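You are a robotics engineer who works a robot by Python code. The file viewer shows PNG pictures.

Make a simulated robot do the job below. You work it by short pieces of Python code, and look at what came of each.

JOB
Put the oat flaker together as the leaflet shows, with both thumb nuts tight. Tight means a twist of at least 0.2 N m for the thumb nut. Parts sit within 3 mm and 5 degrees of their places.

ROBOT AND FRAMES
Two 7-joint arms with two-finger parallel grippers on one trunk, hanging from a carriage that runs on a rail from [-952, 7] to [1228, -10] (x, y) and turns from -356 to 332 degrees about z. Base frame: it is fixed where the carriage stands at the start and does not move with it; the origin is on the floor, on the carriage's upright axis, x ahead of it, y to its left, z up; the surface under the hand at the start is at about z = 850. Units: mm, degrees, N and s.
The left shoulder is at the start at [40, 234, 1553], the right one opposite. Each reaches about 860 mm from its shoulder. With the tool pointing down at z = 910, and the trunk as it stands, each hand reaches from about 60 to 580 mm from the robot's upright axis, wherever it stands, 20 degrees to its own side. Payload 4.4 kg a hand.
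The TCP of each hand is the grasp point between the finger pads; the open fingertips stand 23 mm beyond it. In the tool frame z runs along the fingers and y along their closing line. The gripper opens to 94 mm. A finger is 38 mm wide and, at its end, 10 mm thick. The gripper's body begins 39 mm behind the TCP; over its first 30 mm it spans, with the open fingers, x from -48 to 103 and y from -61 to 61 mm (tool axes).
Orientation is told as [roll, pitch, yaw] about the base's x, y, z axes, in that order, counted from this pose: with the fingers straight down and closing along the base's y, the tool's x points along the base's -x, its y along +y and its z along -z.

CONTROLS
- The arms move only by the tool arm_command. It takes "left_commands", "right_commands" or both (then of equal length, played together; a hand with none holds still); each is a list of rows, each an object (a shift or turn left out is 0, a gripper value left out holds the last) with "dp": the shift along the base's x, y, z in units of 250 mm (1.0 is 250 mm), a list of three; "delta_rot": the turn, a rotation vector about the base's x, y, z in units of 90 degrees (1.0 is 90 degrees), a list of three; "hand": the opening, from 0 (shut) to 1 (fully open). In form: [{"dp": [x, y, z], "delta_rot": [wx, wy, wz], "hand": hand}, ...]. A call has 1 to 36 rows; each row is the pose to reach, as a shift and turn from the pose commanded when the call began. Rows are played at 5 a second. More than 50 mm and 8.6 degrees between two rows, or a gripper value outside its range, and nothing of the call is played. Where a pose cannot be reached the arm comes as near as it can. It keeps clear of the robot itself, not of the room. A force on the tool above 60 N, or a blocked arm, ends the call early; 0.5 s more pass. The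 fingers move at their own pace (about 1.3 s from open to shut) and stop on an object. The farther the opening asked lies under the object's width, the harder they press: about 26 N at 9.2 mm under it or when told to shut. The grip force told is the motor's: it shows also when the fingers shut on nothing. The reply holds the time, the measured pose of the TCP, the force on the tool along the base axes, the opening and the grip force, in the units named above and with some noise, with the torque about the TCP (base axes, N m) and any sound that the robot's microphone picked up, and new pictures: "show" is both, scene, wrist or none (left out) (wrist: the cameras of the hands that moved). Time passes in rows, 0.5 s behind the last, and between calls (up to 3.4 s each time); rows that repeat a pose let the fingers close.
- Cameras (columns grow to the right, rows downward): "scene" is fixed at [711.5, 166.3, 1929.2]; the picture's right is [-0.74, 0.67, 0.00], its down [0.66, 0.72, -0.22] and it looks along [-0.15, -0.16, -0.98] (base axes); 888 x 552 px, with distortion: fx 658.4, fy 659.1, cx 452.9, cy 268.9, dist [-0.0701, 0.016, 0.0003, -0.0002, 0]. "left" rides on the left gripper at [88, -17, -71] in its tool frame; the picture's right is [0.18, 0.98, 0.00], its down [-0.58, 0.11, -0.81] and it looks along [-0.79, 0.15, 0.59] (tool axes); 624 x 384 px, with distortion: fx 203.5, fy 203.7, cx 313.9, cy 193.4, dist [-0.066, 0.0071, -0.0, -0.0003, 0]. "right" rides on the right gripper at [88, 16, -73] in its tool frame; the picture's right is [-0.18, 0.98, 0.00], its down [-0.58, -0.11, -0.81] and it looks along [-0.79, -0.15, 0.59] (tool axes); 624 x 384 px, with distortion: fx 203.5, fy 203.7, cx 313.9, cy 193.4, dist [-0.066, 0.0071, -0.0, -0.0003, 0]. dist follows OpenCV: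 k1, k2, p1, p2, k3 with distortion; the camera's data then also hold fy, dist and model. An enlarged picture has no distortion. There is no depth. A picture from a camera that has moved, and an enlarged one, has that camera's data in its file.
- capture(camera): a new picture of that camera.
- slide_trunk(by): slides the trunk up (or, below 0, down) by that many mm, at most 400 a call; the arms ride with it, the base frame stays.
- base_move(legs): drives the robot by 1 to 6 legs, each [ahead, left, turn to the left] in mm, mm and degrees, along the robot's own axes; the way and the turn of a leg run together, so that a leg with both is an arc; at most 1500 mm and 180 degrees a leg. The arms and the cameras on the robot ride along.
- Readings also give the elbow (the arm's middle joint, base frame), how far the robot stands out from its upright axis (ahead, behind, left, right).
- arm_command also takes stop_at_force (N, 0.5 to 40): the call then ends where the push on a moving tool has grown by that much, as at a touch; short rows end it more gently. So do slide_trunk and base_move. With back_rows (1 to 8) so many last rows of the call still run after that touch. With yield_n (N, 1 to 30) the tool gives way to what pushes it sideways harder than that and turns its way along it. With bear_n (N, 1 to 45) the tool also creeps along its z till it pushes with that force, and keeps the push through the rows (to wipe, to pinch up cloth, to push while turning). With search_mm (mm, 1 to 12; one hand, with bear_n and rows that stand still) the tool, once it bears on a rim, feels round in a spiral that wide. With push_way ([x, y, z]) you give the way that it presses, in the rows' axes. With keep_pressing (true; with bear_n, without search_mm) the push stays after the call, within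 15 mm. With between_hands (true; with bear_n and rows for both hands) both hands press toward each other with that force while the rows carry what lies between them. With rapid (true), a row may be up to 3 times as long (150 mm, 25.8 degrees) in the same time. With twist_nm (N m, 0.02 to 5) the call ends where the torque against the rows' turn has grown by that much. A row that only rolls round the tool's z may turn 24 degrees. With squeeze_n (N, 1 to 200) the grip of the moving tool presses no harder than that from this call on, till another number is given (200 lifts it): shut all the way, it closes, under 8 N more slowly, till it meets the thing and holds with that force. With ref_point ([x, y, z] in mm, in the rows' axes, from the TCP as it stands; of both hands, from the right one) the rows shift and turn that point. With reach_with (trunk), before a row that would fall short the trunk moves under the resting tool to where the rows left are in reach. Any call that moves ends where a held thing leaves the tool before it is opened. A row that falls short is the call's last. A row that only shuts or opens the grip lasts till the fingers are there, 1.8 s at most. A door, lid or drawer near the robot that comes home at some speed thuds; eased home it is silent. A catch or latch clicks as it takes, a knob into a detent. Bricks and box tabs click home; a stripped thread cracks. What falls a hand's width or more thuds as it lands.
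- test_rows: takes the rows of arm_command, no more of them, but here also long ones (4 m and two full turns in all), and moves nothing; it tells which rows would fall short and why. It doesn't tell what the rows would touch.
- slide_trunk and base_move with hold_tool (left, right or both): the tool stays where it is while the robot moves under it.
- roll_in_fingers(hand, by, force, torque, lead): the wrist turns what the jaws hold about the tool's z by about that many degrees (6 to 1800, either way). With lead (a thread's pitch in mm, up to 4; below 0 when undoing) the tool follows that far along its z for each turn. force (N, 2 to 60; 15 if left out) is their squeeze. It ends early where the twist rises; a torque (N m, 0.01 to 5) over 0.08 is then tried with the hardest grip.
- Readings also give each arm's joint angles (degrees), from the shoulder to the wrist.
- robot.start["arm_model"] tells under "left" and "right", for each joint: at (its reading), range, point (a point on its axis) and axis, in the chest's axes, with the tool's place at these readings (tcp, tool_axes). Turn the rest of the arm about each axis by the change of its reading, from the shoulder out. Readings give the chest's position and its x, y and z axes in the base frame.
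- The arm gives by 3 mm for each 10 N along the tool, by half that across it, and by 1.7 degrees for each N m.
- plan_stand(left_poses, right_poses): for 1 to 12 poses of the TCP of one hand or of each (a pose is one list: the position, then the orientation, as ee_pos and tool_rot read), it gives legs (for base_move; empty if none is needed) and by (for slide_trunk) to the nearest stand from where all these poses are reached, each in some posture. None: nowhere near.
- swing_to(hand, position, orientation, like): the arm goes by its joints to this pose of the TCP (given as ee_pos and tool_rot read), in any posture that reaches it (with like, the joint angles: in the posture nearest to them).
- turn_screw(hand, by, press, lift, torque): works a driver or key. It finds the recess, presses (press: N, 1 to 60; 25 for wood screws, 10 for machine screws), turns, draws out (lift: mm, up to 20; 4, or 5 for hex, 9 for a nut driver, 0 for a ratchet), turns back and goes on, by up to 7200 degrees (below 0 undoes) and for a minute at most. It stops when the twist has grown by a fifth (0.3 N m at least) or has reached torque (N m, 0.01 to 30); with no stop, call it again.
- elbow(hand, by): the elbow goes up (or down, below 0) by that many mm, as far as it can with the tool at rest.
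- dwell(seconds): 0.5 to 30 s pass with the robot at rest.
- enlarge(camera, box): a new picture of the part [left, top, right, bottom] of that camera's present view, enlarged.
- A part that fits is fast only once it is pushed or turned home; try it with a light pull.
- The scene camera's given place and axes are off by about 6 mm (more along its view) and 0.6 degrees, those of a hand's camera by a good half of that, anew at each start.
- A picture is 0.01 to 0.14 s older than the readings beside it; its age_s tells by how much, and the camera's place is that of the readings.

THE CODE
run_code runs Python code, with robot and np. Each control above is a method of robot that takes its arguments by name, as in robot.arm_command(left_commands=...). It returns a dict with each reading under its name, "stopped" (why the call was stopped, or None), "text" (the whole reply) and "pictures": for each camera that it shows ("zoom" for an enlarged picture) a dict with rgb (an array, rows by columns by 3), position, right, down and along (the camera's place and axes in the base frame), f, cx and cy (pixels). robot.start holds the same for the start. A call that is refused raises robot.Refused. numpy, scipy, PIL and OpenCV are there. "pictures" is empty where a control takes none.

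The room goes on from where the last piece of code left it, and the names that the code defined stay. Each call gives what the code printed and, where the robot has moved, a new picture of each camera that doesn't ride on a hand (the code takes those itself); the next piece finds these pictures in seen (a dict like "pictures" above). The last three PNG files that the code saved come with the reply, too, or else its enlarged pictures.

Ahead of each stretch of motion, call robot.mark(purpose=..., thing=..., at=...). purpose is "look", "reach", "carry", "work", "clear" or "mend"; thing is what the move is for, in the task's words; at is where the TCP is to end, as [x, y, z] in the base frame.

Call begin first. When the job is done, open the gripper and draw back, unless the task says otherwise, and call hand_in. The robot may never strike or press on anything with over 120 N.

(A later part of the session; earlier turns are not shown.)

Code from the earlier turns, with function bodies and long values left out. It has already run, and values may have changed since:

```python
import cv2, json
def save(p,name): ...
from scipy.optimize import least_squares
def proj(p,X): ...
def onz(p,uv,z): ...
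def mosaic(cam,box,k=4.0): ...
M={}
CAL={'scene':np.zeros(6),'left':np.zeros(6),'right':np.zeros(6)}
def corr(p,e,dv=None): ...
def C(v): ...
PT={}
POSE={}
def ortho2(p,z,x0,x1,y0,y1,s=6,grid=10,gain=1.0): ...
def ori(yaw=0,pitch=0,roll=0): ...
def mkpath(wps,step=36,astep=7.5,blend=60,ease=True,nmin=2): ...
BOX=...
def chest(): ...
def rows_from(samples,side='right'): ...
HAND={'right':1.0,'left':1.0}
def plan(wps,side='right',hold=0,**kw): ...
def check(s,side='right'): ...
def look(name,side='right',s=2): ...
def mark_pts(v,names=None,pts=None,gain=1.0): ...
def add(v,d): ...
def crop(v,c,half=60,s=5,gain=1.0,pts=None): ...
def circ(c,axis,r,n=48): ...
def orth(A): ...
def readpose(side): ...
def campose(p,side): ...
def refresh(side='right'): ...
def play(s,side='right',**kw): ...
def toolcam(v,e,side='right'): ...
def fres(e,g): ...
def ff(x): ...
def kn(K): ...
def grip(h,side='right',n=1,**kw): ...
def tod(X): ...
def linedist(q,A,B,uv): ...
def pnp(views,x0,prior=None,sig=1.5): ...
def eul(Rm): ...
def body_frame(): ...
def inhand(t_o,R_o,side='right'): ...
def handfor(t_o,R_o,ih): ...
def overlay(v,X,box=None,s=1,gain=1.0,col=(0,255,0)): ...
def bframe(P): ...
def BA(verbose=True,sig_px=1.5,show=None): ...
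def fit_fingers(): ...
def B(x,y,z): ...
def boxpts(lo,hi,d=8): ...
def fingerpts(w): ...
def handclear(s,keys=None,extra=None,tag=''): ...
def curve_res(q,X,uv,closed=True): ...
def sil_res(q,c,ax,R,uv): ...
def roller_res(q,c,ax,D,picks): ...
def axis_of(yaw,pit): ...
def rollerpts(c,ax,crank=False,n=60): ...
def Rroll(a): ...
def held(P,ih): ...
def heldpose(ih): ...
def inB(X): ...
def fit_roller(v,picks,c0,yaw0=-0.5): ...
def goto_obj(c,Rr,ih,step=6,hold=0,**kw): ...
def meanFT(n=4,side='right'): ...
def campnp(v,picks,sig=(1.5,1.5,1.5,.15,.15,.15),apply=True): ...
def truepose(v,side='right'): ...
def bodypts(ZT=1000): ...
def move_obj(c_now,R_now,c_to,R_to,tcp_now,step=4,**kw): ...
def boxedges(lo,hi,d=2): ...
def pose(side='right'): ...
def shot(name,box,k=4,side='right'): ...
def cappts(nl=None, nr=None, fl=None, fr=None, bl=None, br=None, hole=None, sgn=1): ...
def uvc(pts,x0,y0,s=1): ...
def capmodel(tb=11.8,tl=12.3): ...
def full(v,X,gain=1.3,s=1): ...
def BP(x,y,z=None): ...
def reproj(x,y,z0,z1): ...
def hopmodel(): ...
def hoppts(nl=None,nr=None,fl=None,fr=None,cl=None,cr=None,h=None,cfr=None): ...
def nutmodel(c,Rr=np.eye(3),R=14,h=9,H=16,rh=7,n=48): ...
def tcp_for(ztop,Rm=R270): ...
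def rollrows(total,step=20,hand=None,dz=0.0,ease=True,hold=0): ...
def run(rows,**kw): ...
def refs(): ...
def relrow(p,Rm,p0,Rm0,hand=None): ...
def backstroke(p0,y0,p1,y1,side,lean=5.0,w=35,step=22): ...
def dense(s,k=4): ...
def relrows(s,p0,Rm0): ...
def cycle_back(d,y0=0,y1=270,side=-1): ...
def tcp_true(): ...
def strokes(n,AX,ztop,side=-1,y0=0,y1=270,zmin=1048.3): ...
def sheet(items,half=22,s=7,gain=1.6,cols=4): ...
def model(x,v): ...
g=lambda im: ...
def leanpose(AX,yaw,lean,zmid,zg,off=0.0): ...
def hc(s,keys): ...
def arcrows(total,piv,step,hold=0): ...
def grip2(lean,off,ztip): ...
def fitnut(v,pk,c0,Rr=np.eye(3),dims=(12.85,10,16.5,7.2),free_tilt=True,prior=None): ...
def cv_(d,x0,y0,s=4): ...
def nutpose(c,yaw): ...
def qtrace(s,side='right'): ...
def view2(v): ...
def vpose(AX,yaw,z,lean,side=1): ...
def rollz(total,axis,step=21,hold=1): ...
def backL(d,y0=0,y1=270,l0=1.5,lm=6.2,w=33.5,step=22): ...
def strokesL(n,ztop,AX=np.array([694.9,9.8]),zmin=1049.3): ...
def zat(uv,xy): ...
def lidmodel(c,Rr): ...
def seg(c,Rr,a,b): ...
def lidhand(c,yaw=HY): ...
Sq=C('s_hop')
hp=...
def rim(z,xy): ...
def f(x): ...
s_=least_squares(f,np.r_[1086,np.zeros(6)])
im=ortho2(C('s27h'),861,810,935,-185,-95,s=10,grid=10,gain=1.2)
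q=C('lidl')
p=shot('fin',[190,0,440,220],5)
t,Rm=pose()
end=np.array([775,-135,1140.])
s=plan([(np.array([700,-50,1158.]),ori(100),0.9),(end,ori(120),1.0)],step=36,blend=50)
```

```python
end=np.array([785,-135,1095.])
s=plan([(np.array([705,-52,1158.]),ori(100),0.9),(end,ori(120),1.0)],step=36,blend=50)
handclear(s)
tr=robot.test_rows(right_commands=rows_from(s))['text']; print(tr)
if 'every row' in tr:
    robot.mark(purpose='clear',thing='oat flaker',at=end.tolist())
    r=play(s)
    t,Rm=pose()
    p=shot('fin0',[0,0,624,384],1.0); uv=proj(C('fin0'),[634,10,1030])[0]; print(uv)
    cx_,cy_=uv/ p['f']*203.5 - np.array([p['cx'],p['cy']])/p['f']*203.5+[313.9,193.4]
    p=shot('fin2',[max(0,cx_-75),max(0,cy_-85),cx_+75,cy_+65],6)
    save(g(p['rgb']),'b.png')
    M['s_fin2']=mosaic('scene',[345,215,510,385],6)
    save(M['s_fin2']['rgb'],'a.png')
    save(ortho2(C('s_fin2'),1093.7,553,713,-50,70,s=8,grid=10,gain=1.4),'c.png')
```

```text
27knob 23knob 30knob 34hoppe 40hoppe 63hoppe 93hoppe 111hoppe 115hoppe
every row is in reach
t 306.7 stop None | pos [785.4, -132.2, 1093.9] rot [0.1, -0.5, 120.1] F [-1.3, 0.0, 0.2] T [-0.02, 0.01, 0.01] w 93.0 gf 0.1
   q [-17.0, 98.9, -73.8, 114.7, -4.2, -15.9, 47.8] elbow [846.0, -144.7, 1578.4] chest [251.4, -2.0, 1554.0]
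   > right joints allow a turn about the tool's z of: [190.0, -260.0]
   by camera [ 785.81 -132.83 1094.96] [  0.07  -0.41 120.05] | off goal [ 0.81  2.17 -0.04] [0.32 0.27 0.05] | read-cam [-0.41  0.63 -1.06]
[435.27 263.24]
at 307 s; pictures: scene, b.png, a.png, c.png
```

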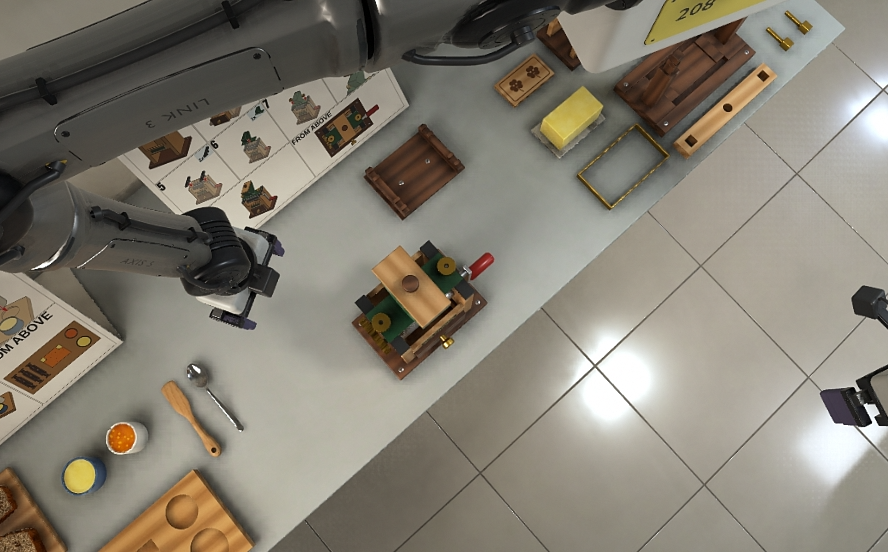

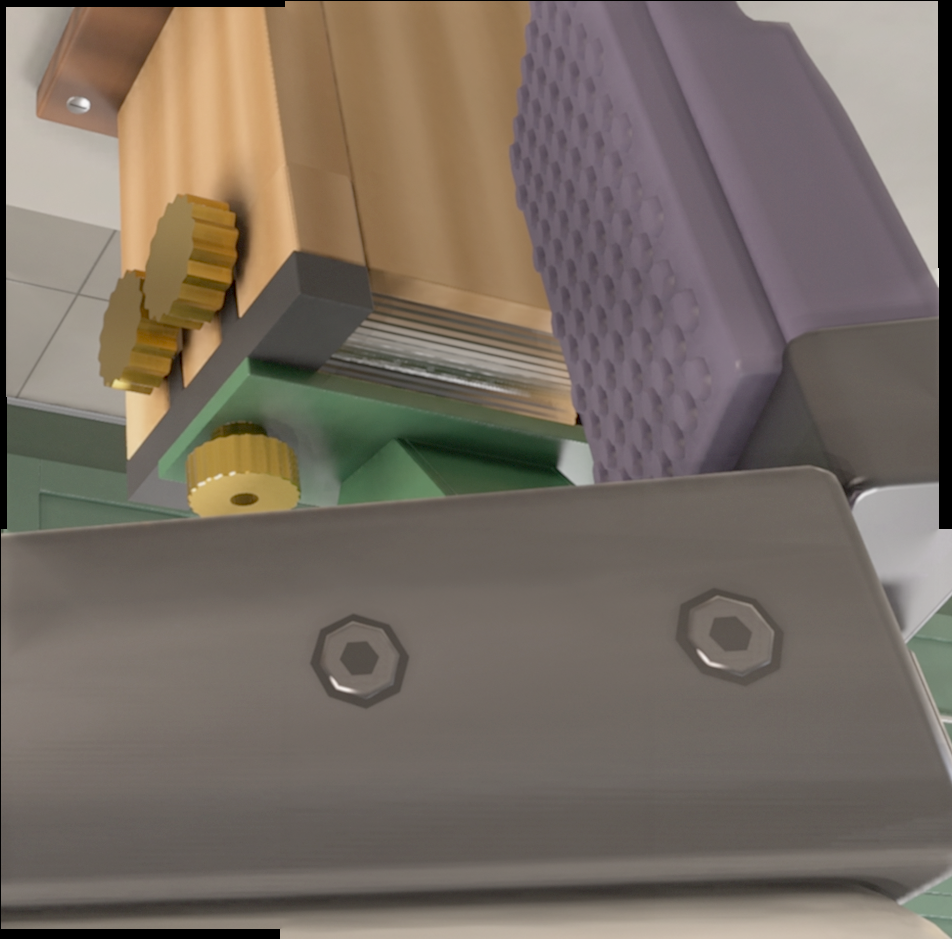

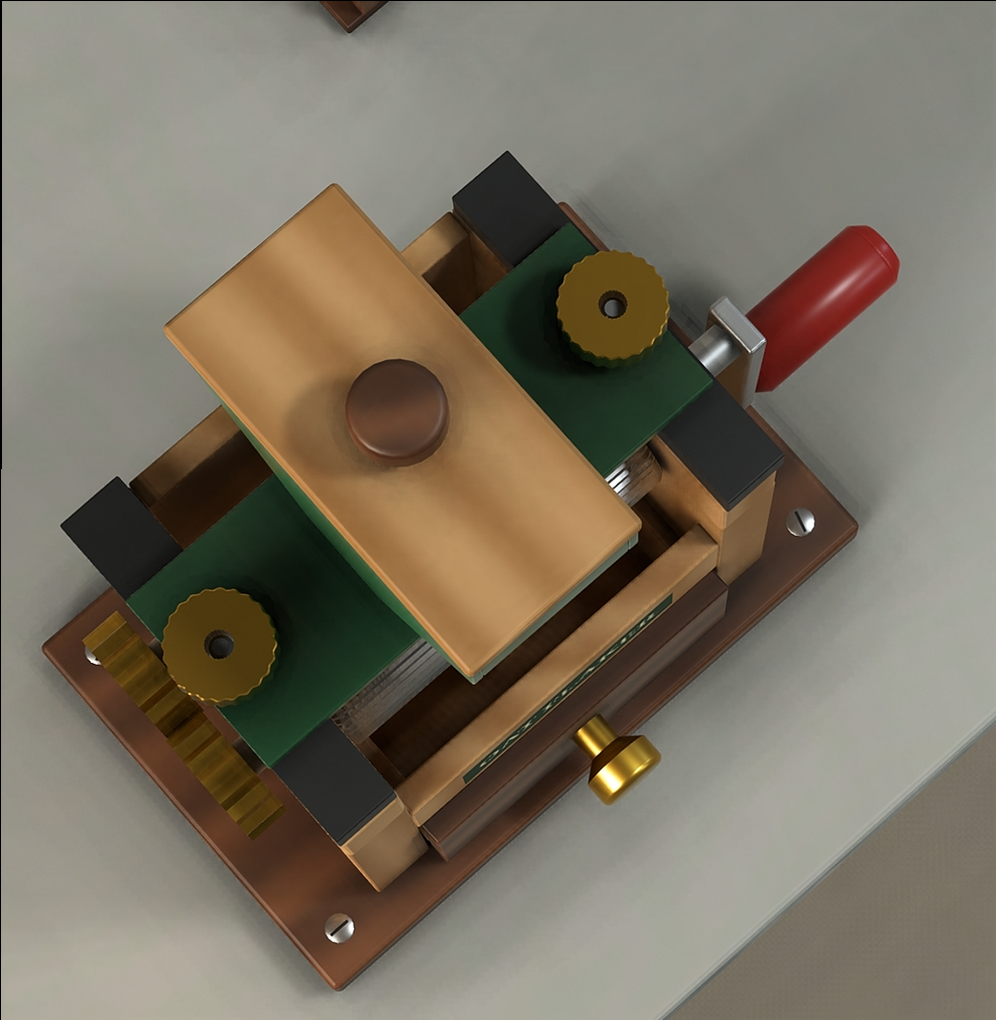

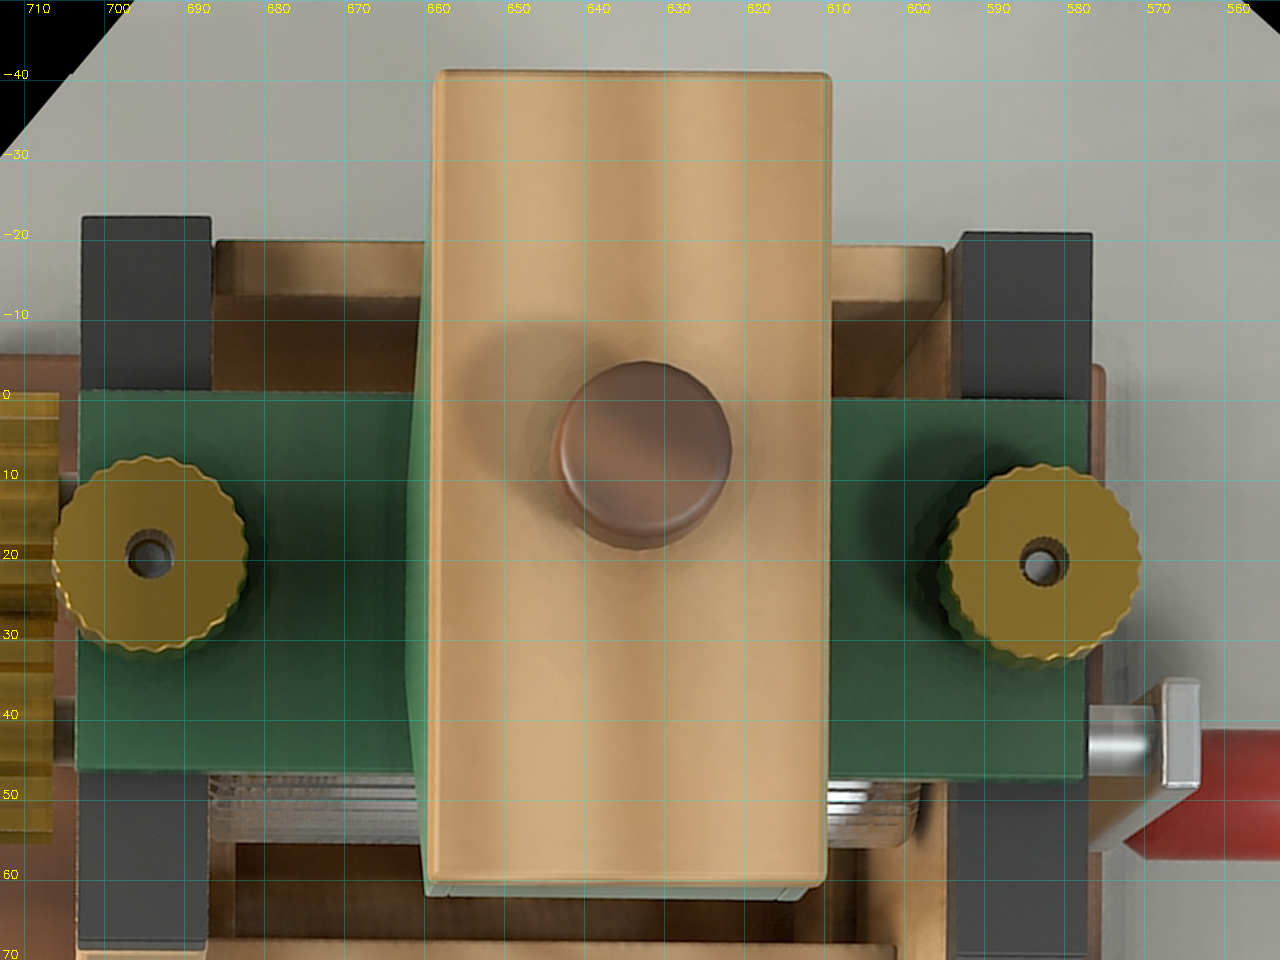

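```python
z=mosaic('scene',[225,85,395,225],6)
save(z['rgb'],'a.png')
s0=robot.start['pictures']['scene']['rgb']; s1=robot.capture(camera='scene')['pictures']['scene']['rgb']
save(np.vstack([s0,s1]),'b.png')
a=ortho2(C('s_fin2'),905,540,730,20,110,s=7,grid=10,gain=1.6); save(a,'c.png')
```

```text
at 307 s; pictures: a.png, b.png, c.png
```

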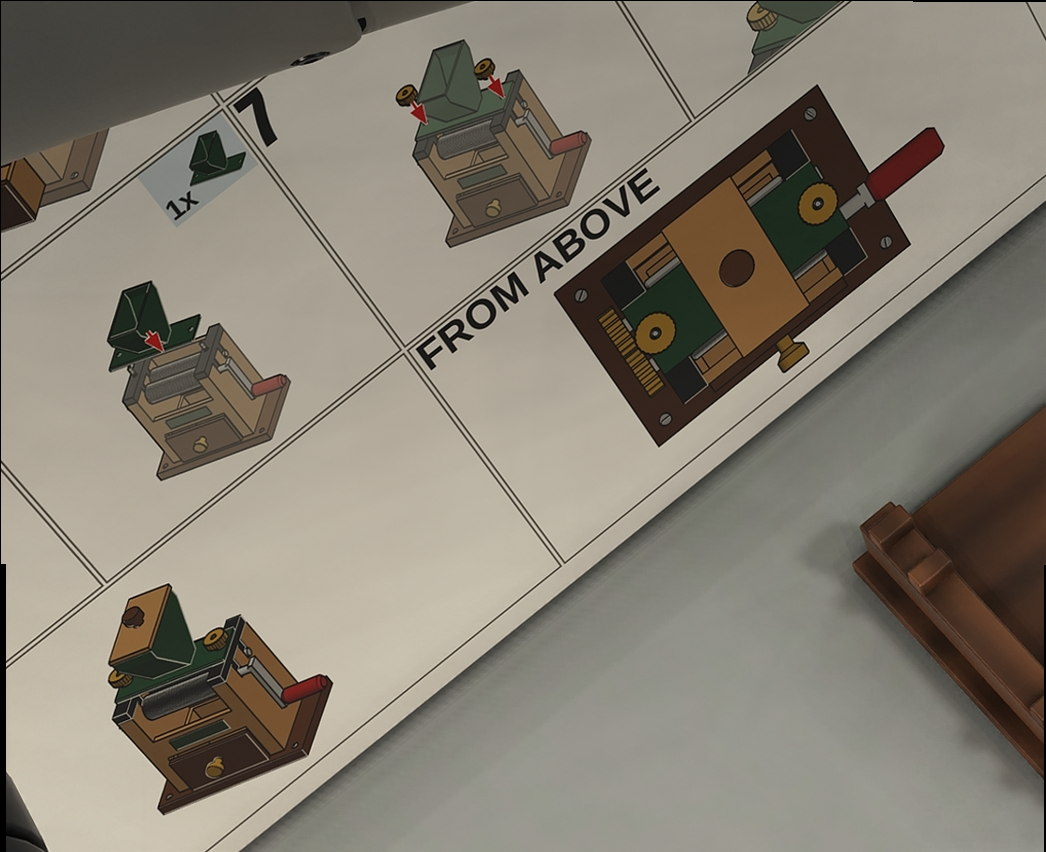

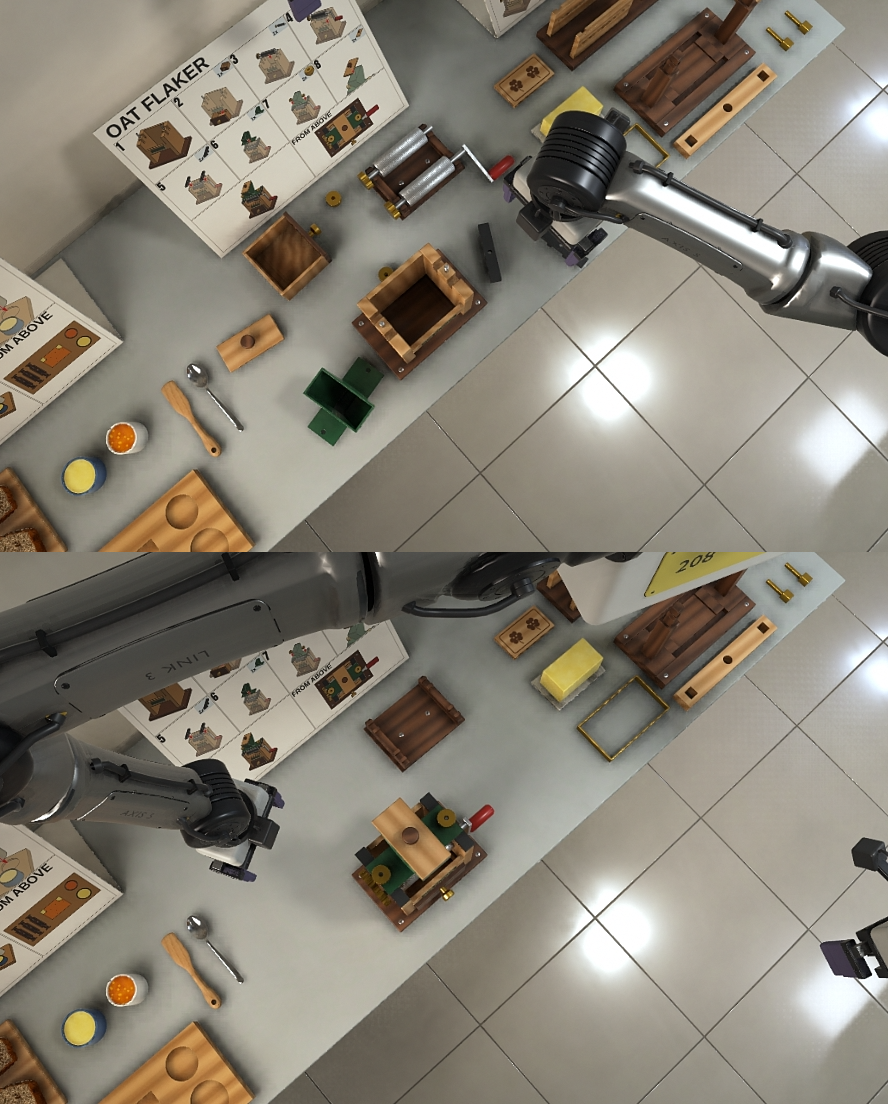

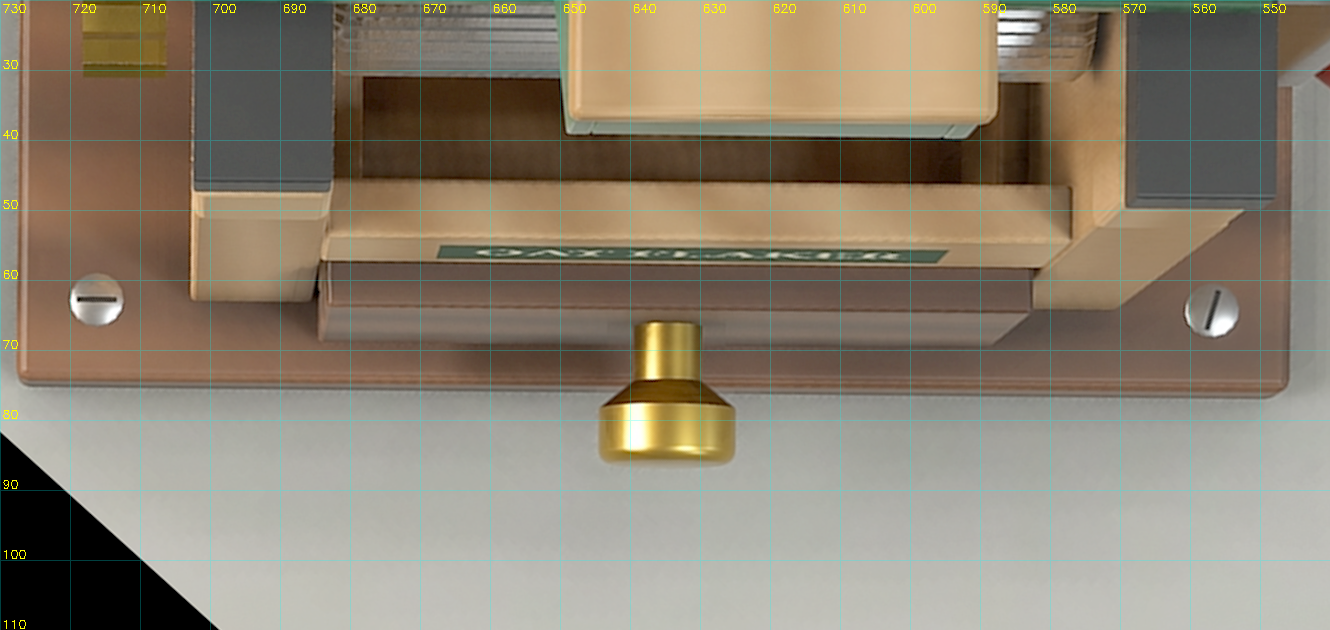

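```python
src=np.float32([(555,293),(818,85),(910,244),(659,446)]); 
k=7; dst=np.float32([((110-x)*k,(y+75)*k) for x,y in((95,-62),(-95,-62),(-95,62),(95,62))])
Hh=cv2.getPerspectiveTransform(src,dst); im=cv2.warpPerspective(g(z['rgb']),Hh,(270*k,170*k),flags=cv2.INTER_CUBIC)
for y in range(-70,95,10): cv2.line(im,(0,(y+75)*k),(im.shape[1],(y+75)*k),(0,200,200),1); cv2.putText(im,str(y),(2,(y+75)*k-2),0,0.5,(255,0,0),1)
save(im,'a.png')
q=C('s_fin2')
def fromortho(x,y,z): return inB(onz(q,proj(q,[x,y,905])[0],z))
print('drawer front top edge',fromortho(633,63.9,914),'knob tip (low rim)',fromortho(634.7,86.2,879),'base front edge',fromortho(633,75.2,863))
```

```text
drawer front top edge [ -0.3   55.07 914.  ] knob tip (low rim) [ -1.28  74.53 879.  ] base front edge [ -4.07  61.84 863.  ]
at 307 s; pictures: a.png
```

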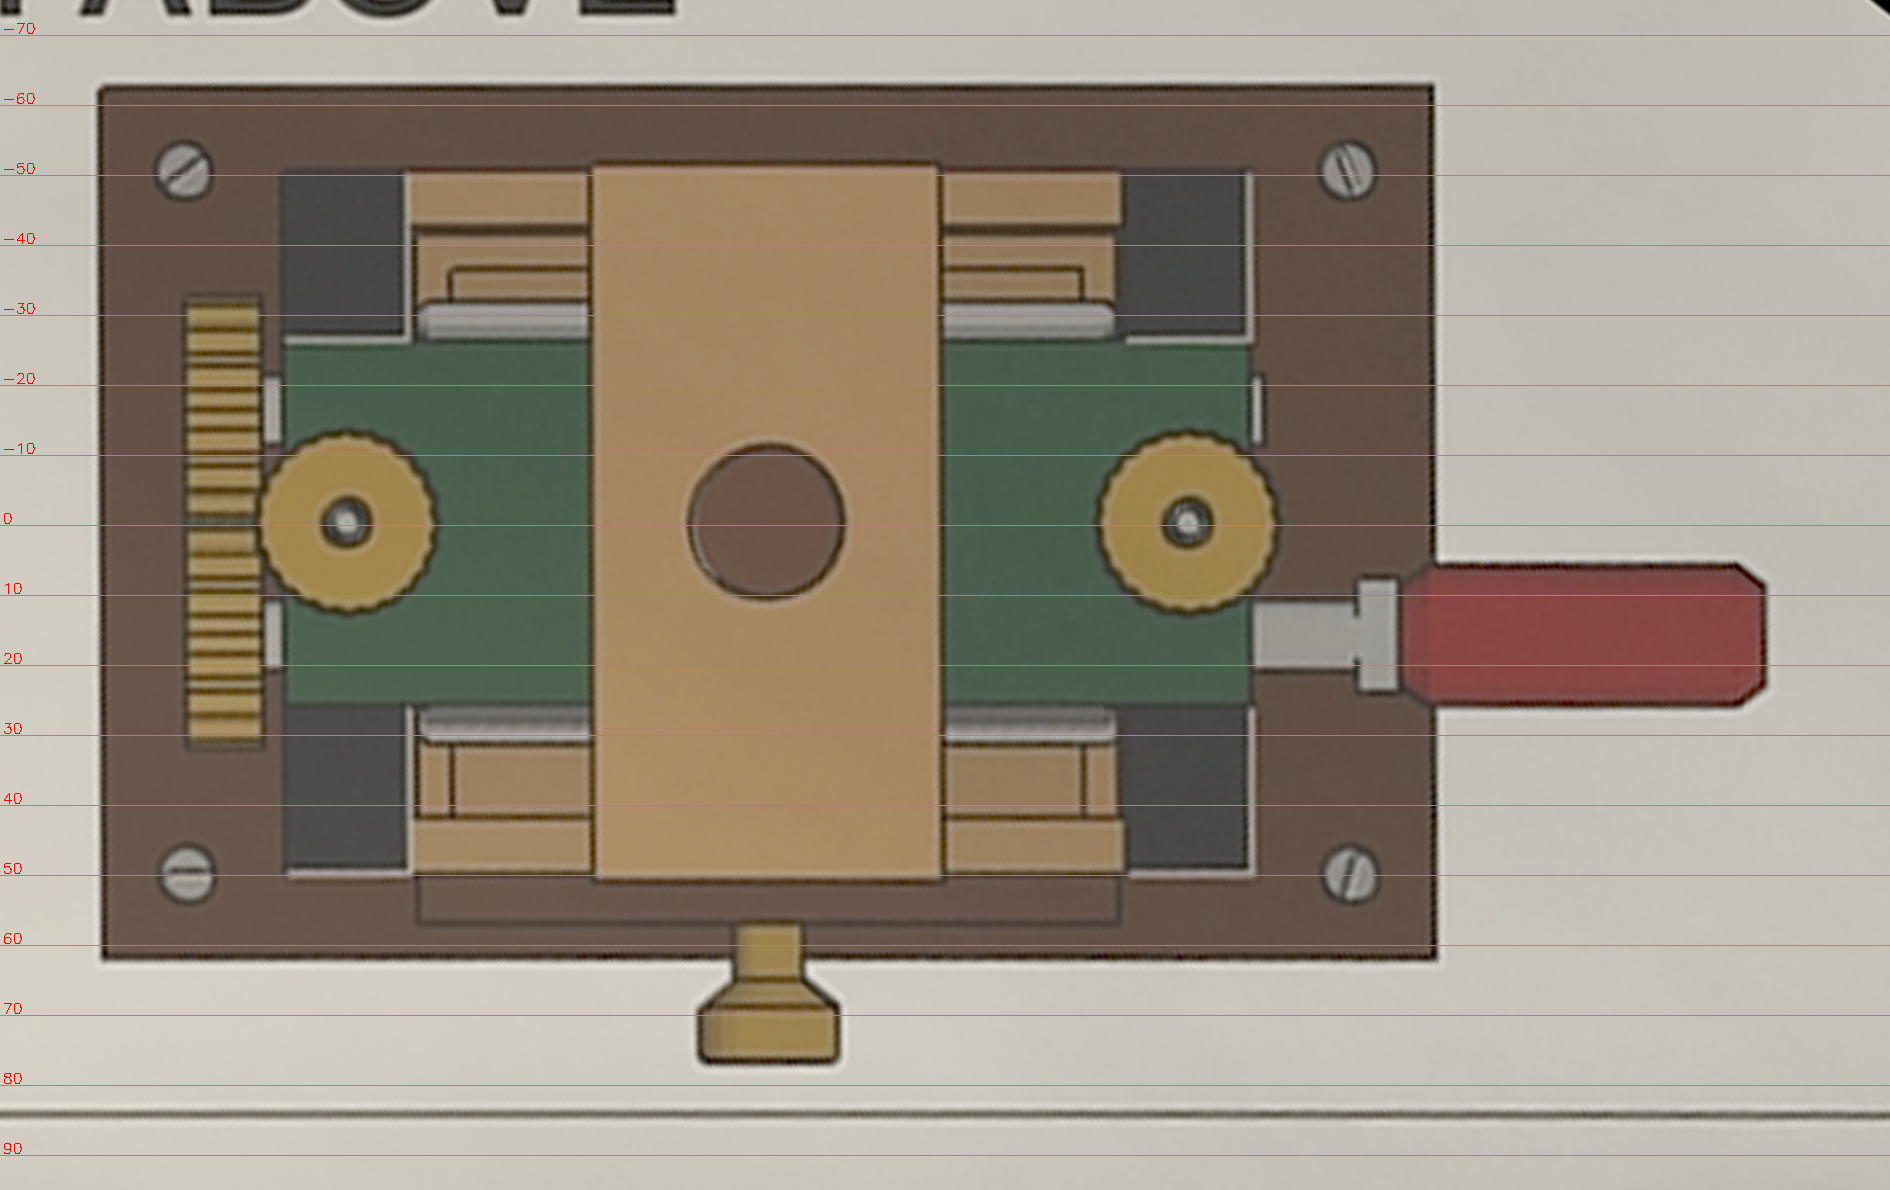

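Request:
hand_in()

```text
Handed in.
```

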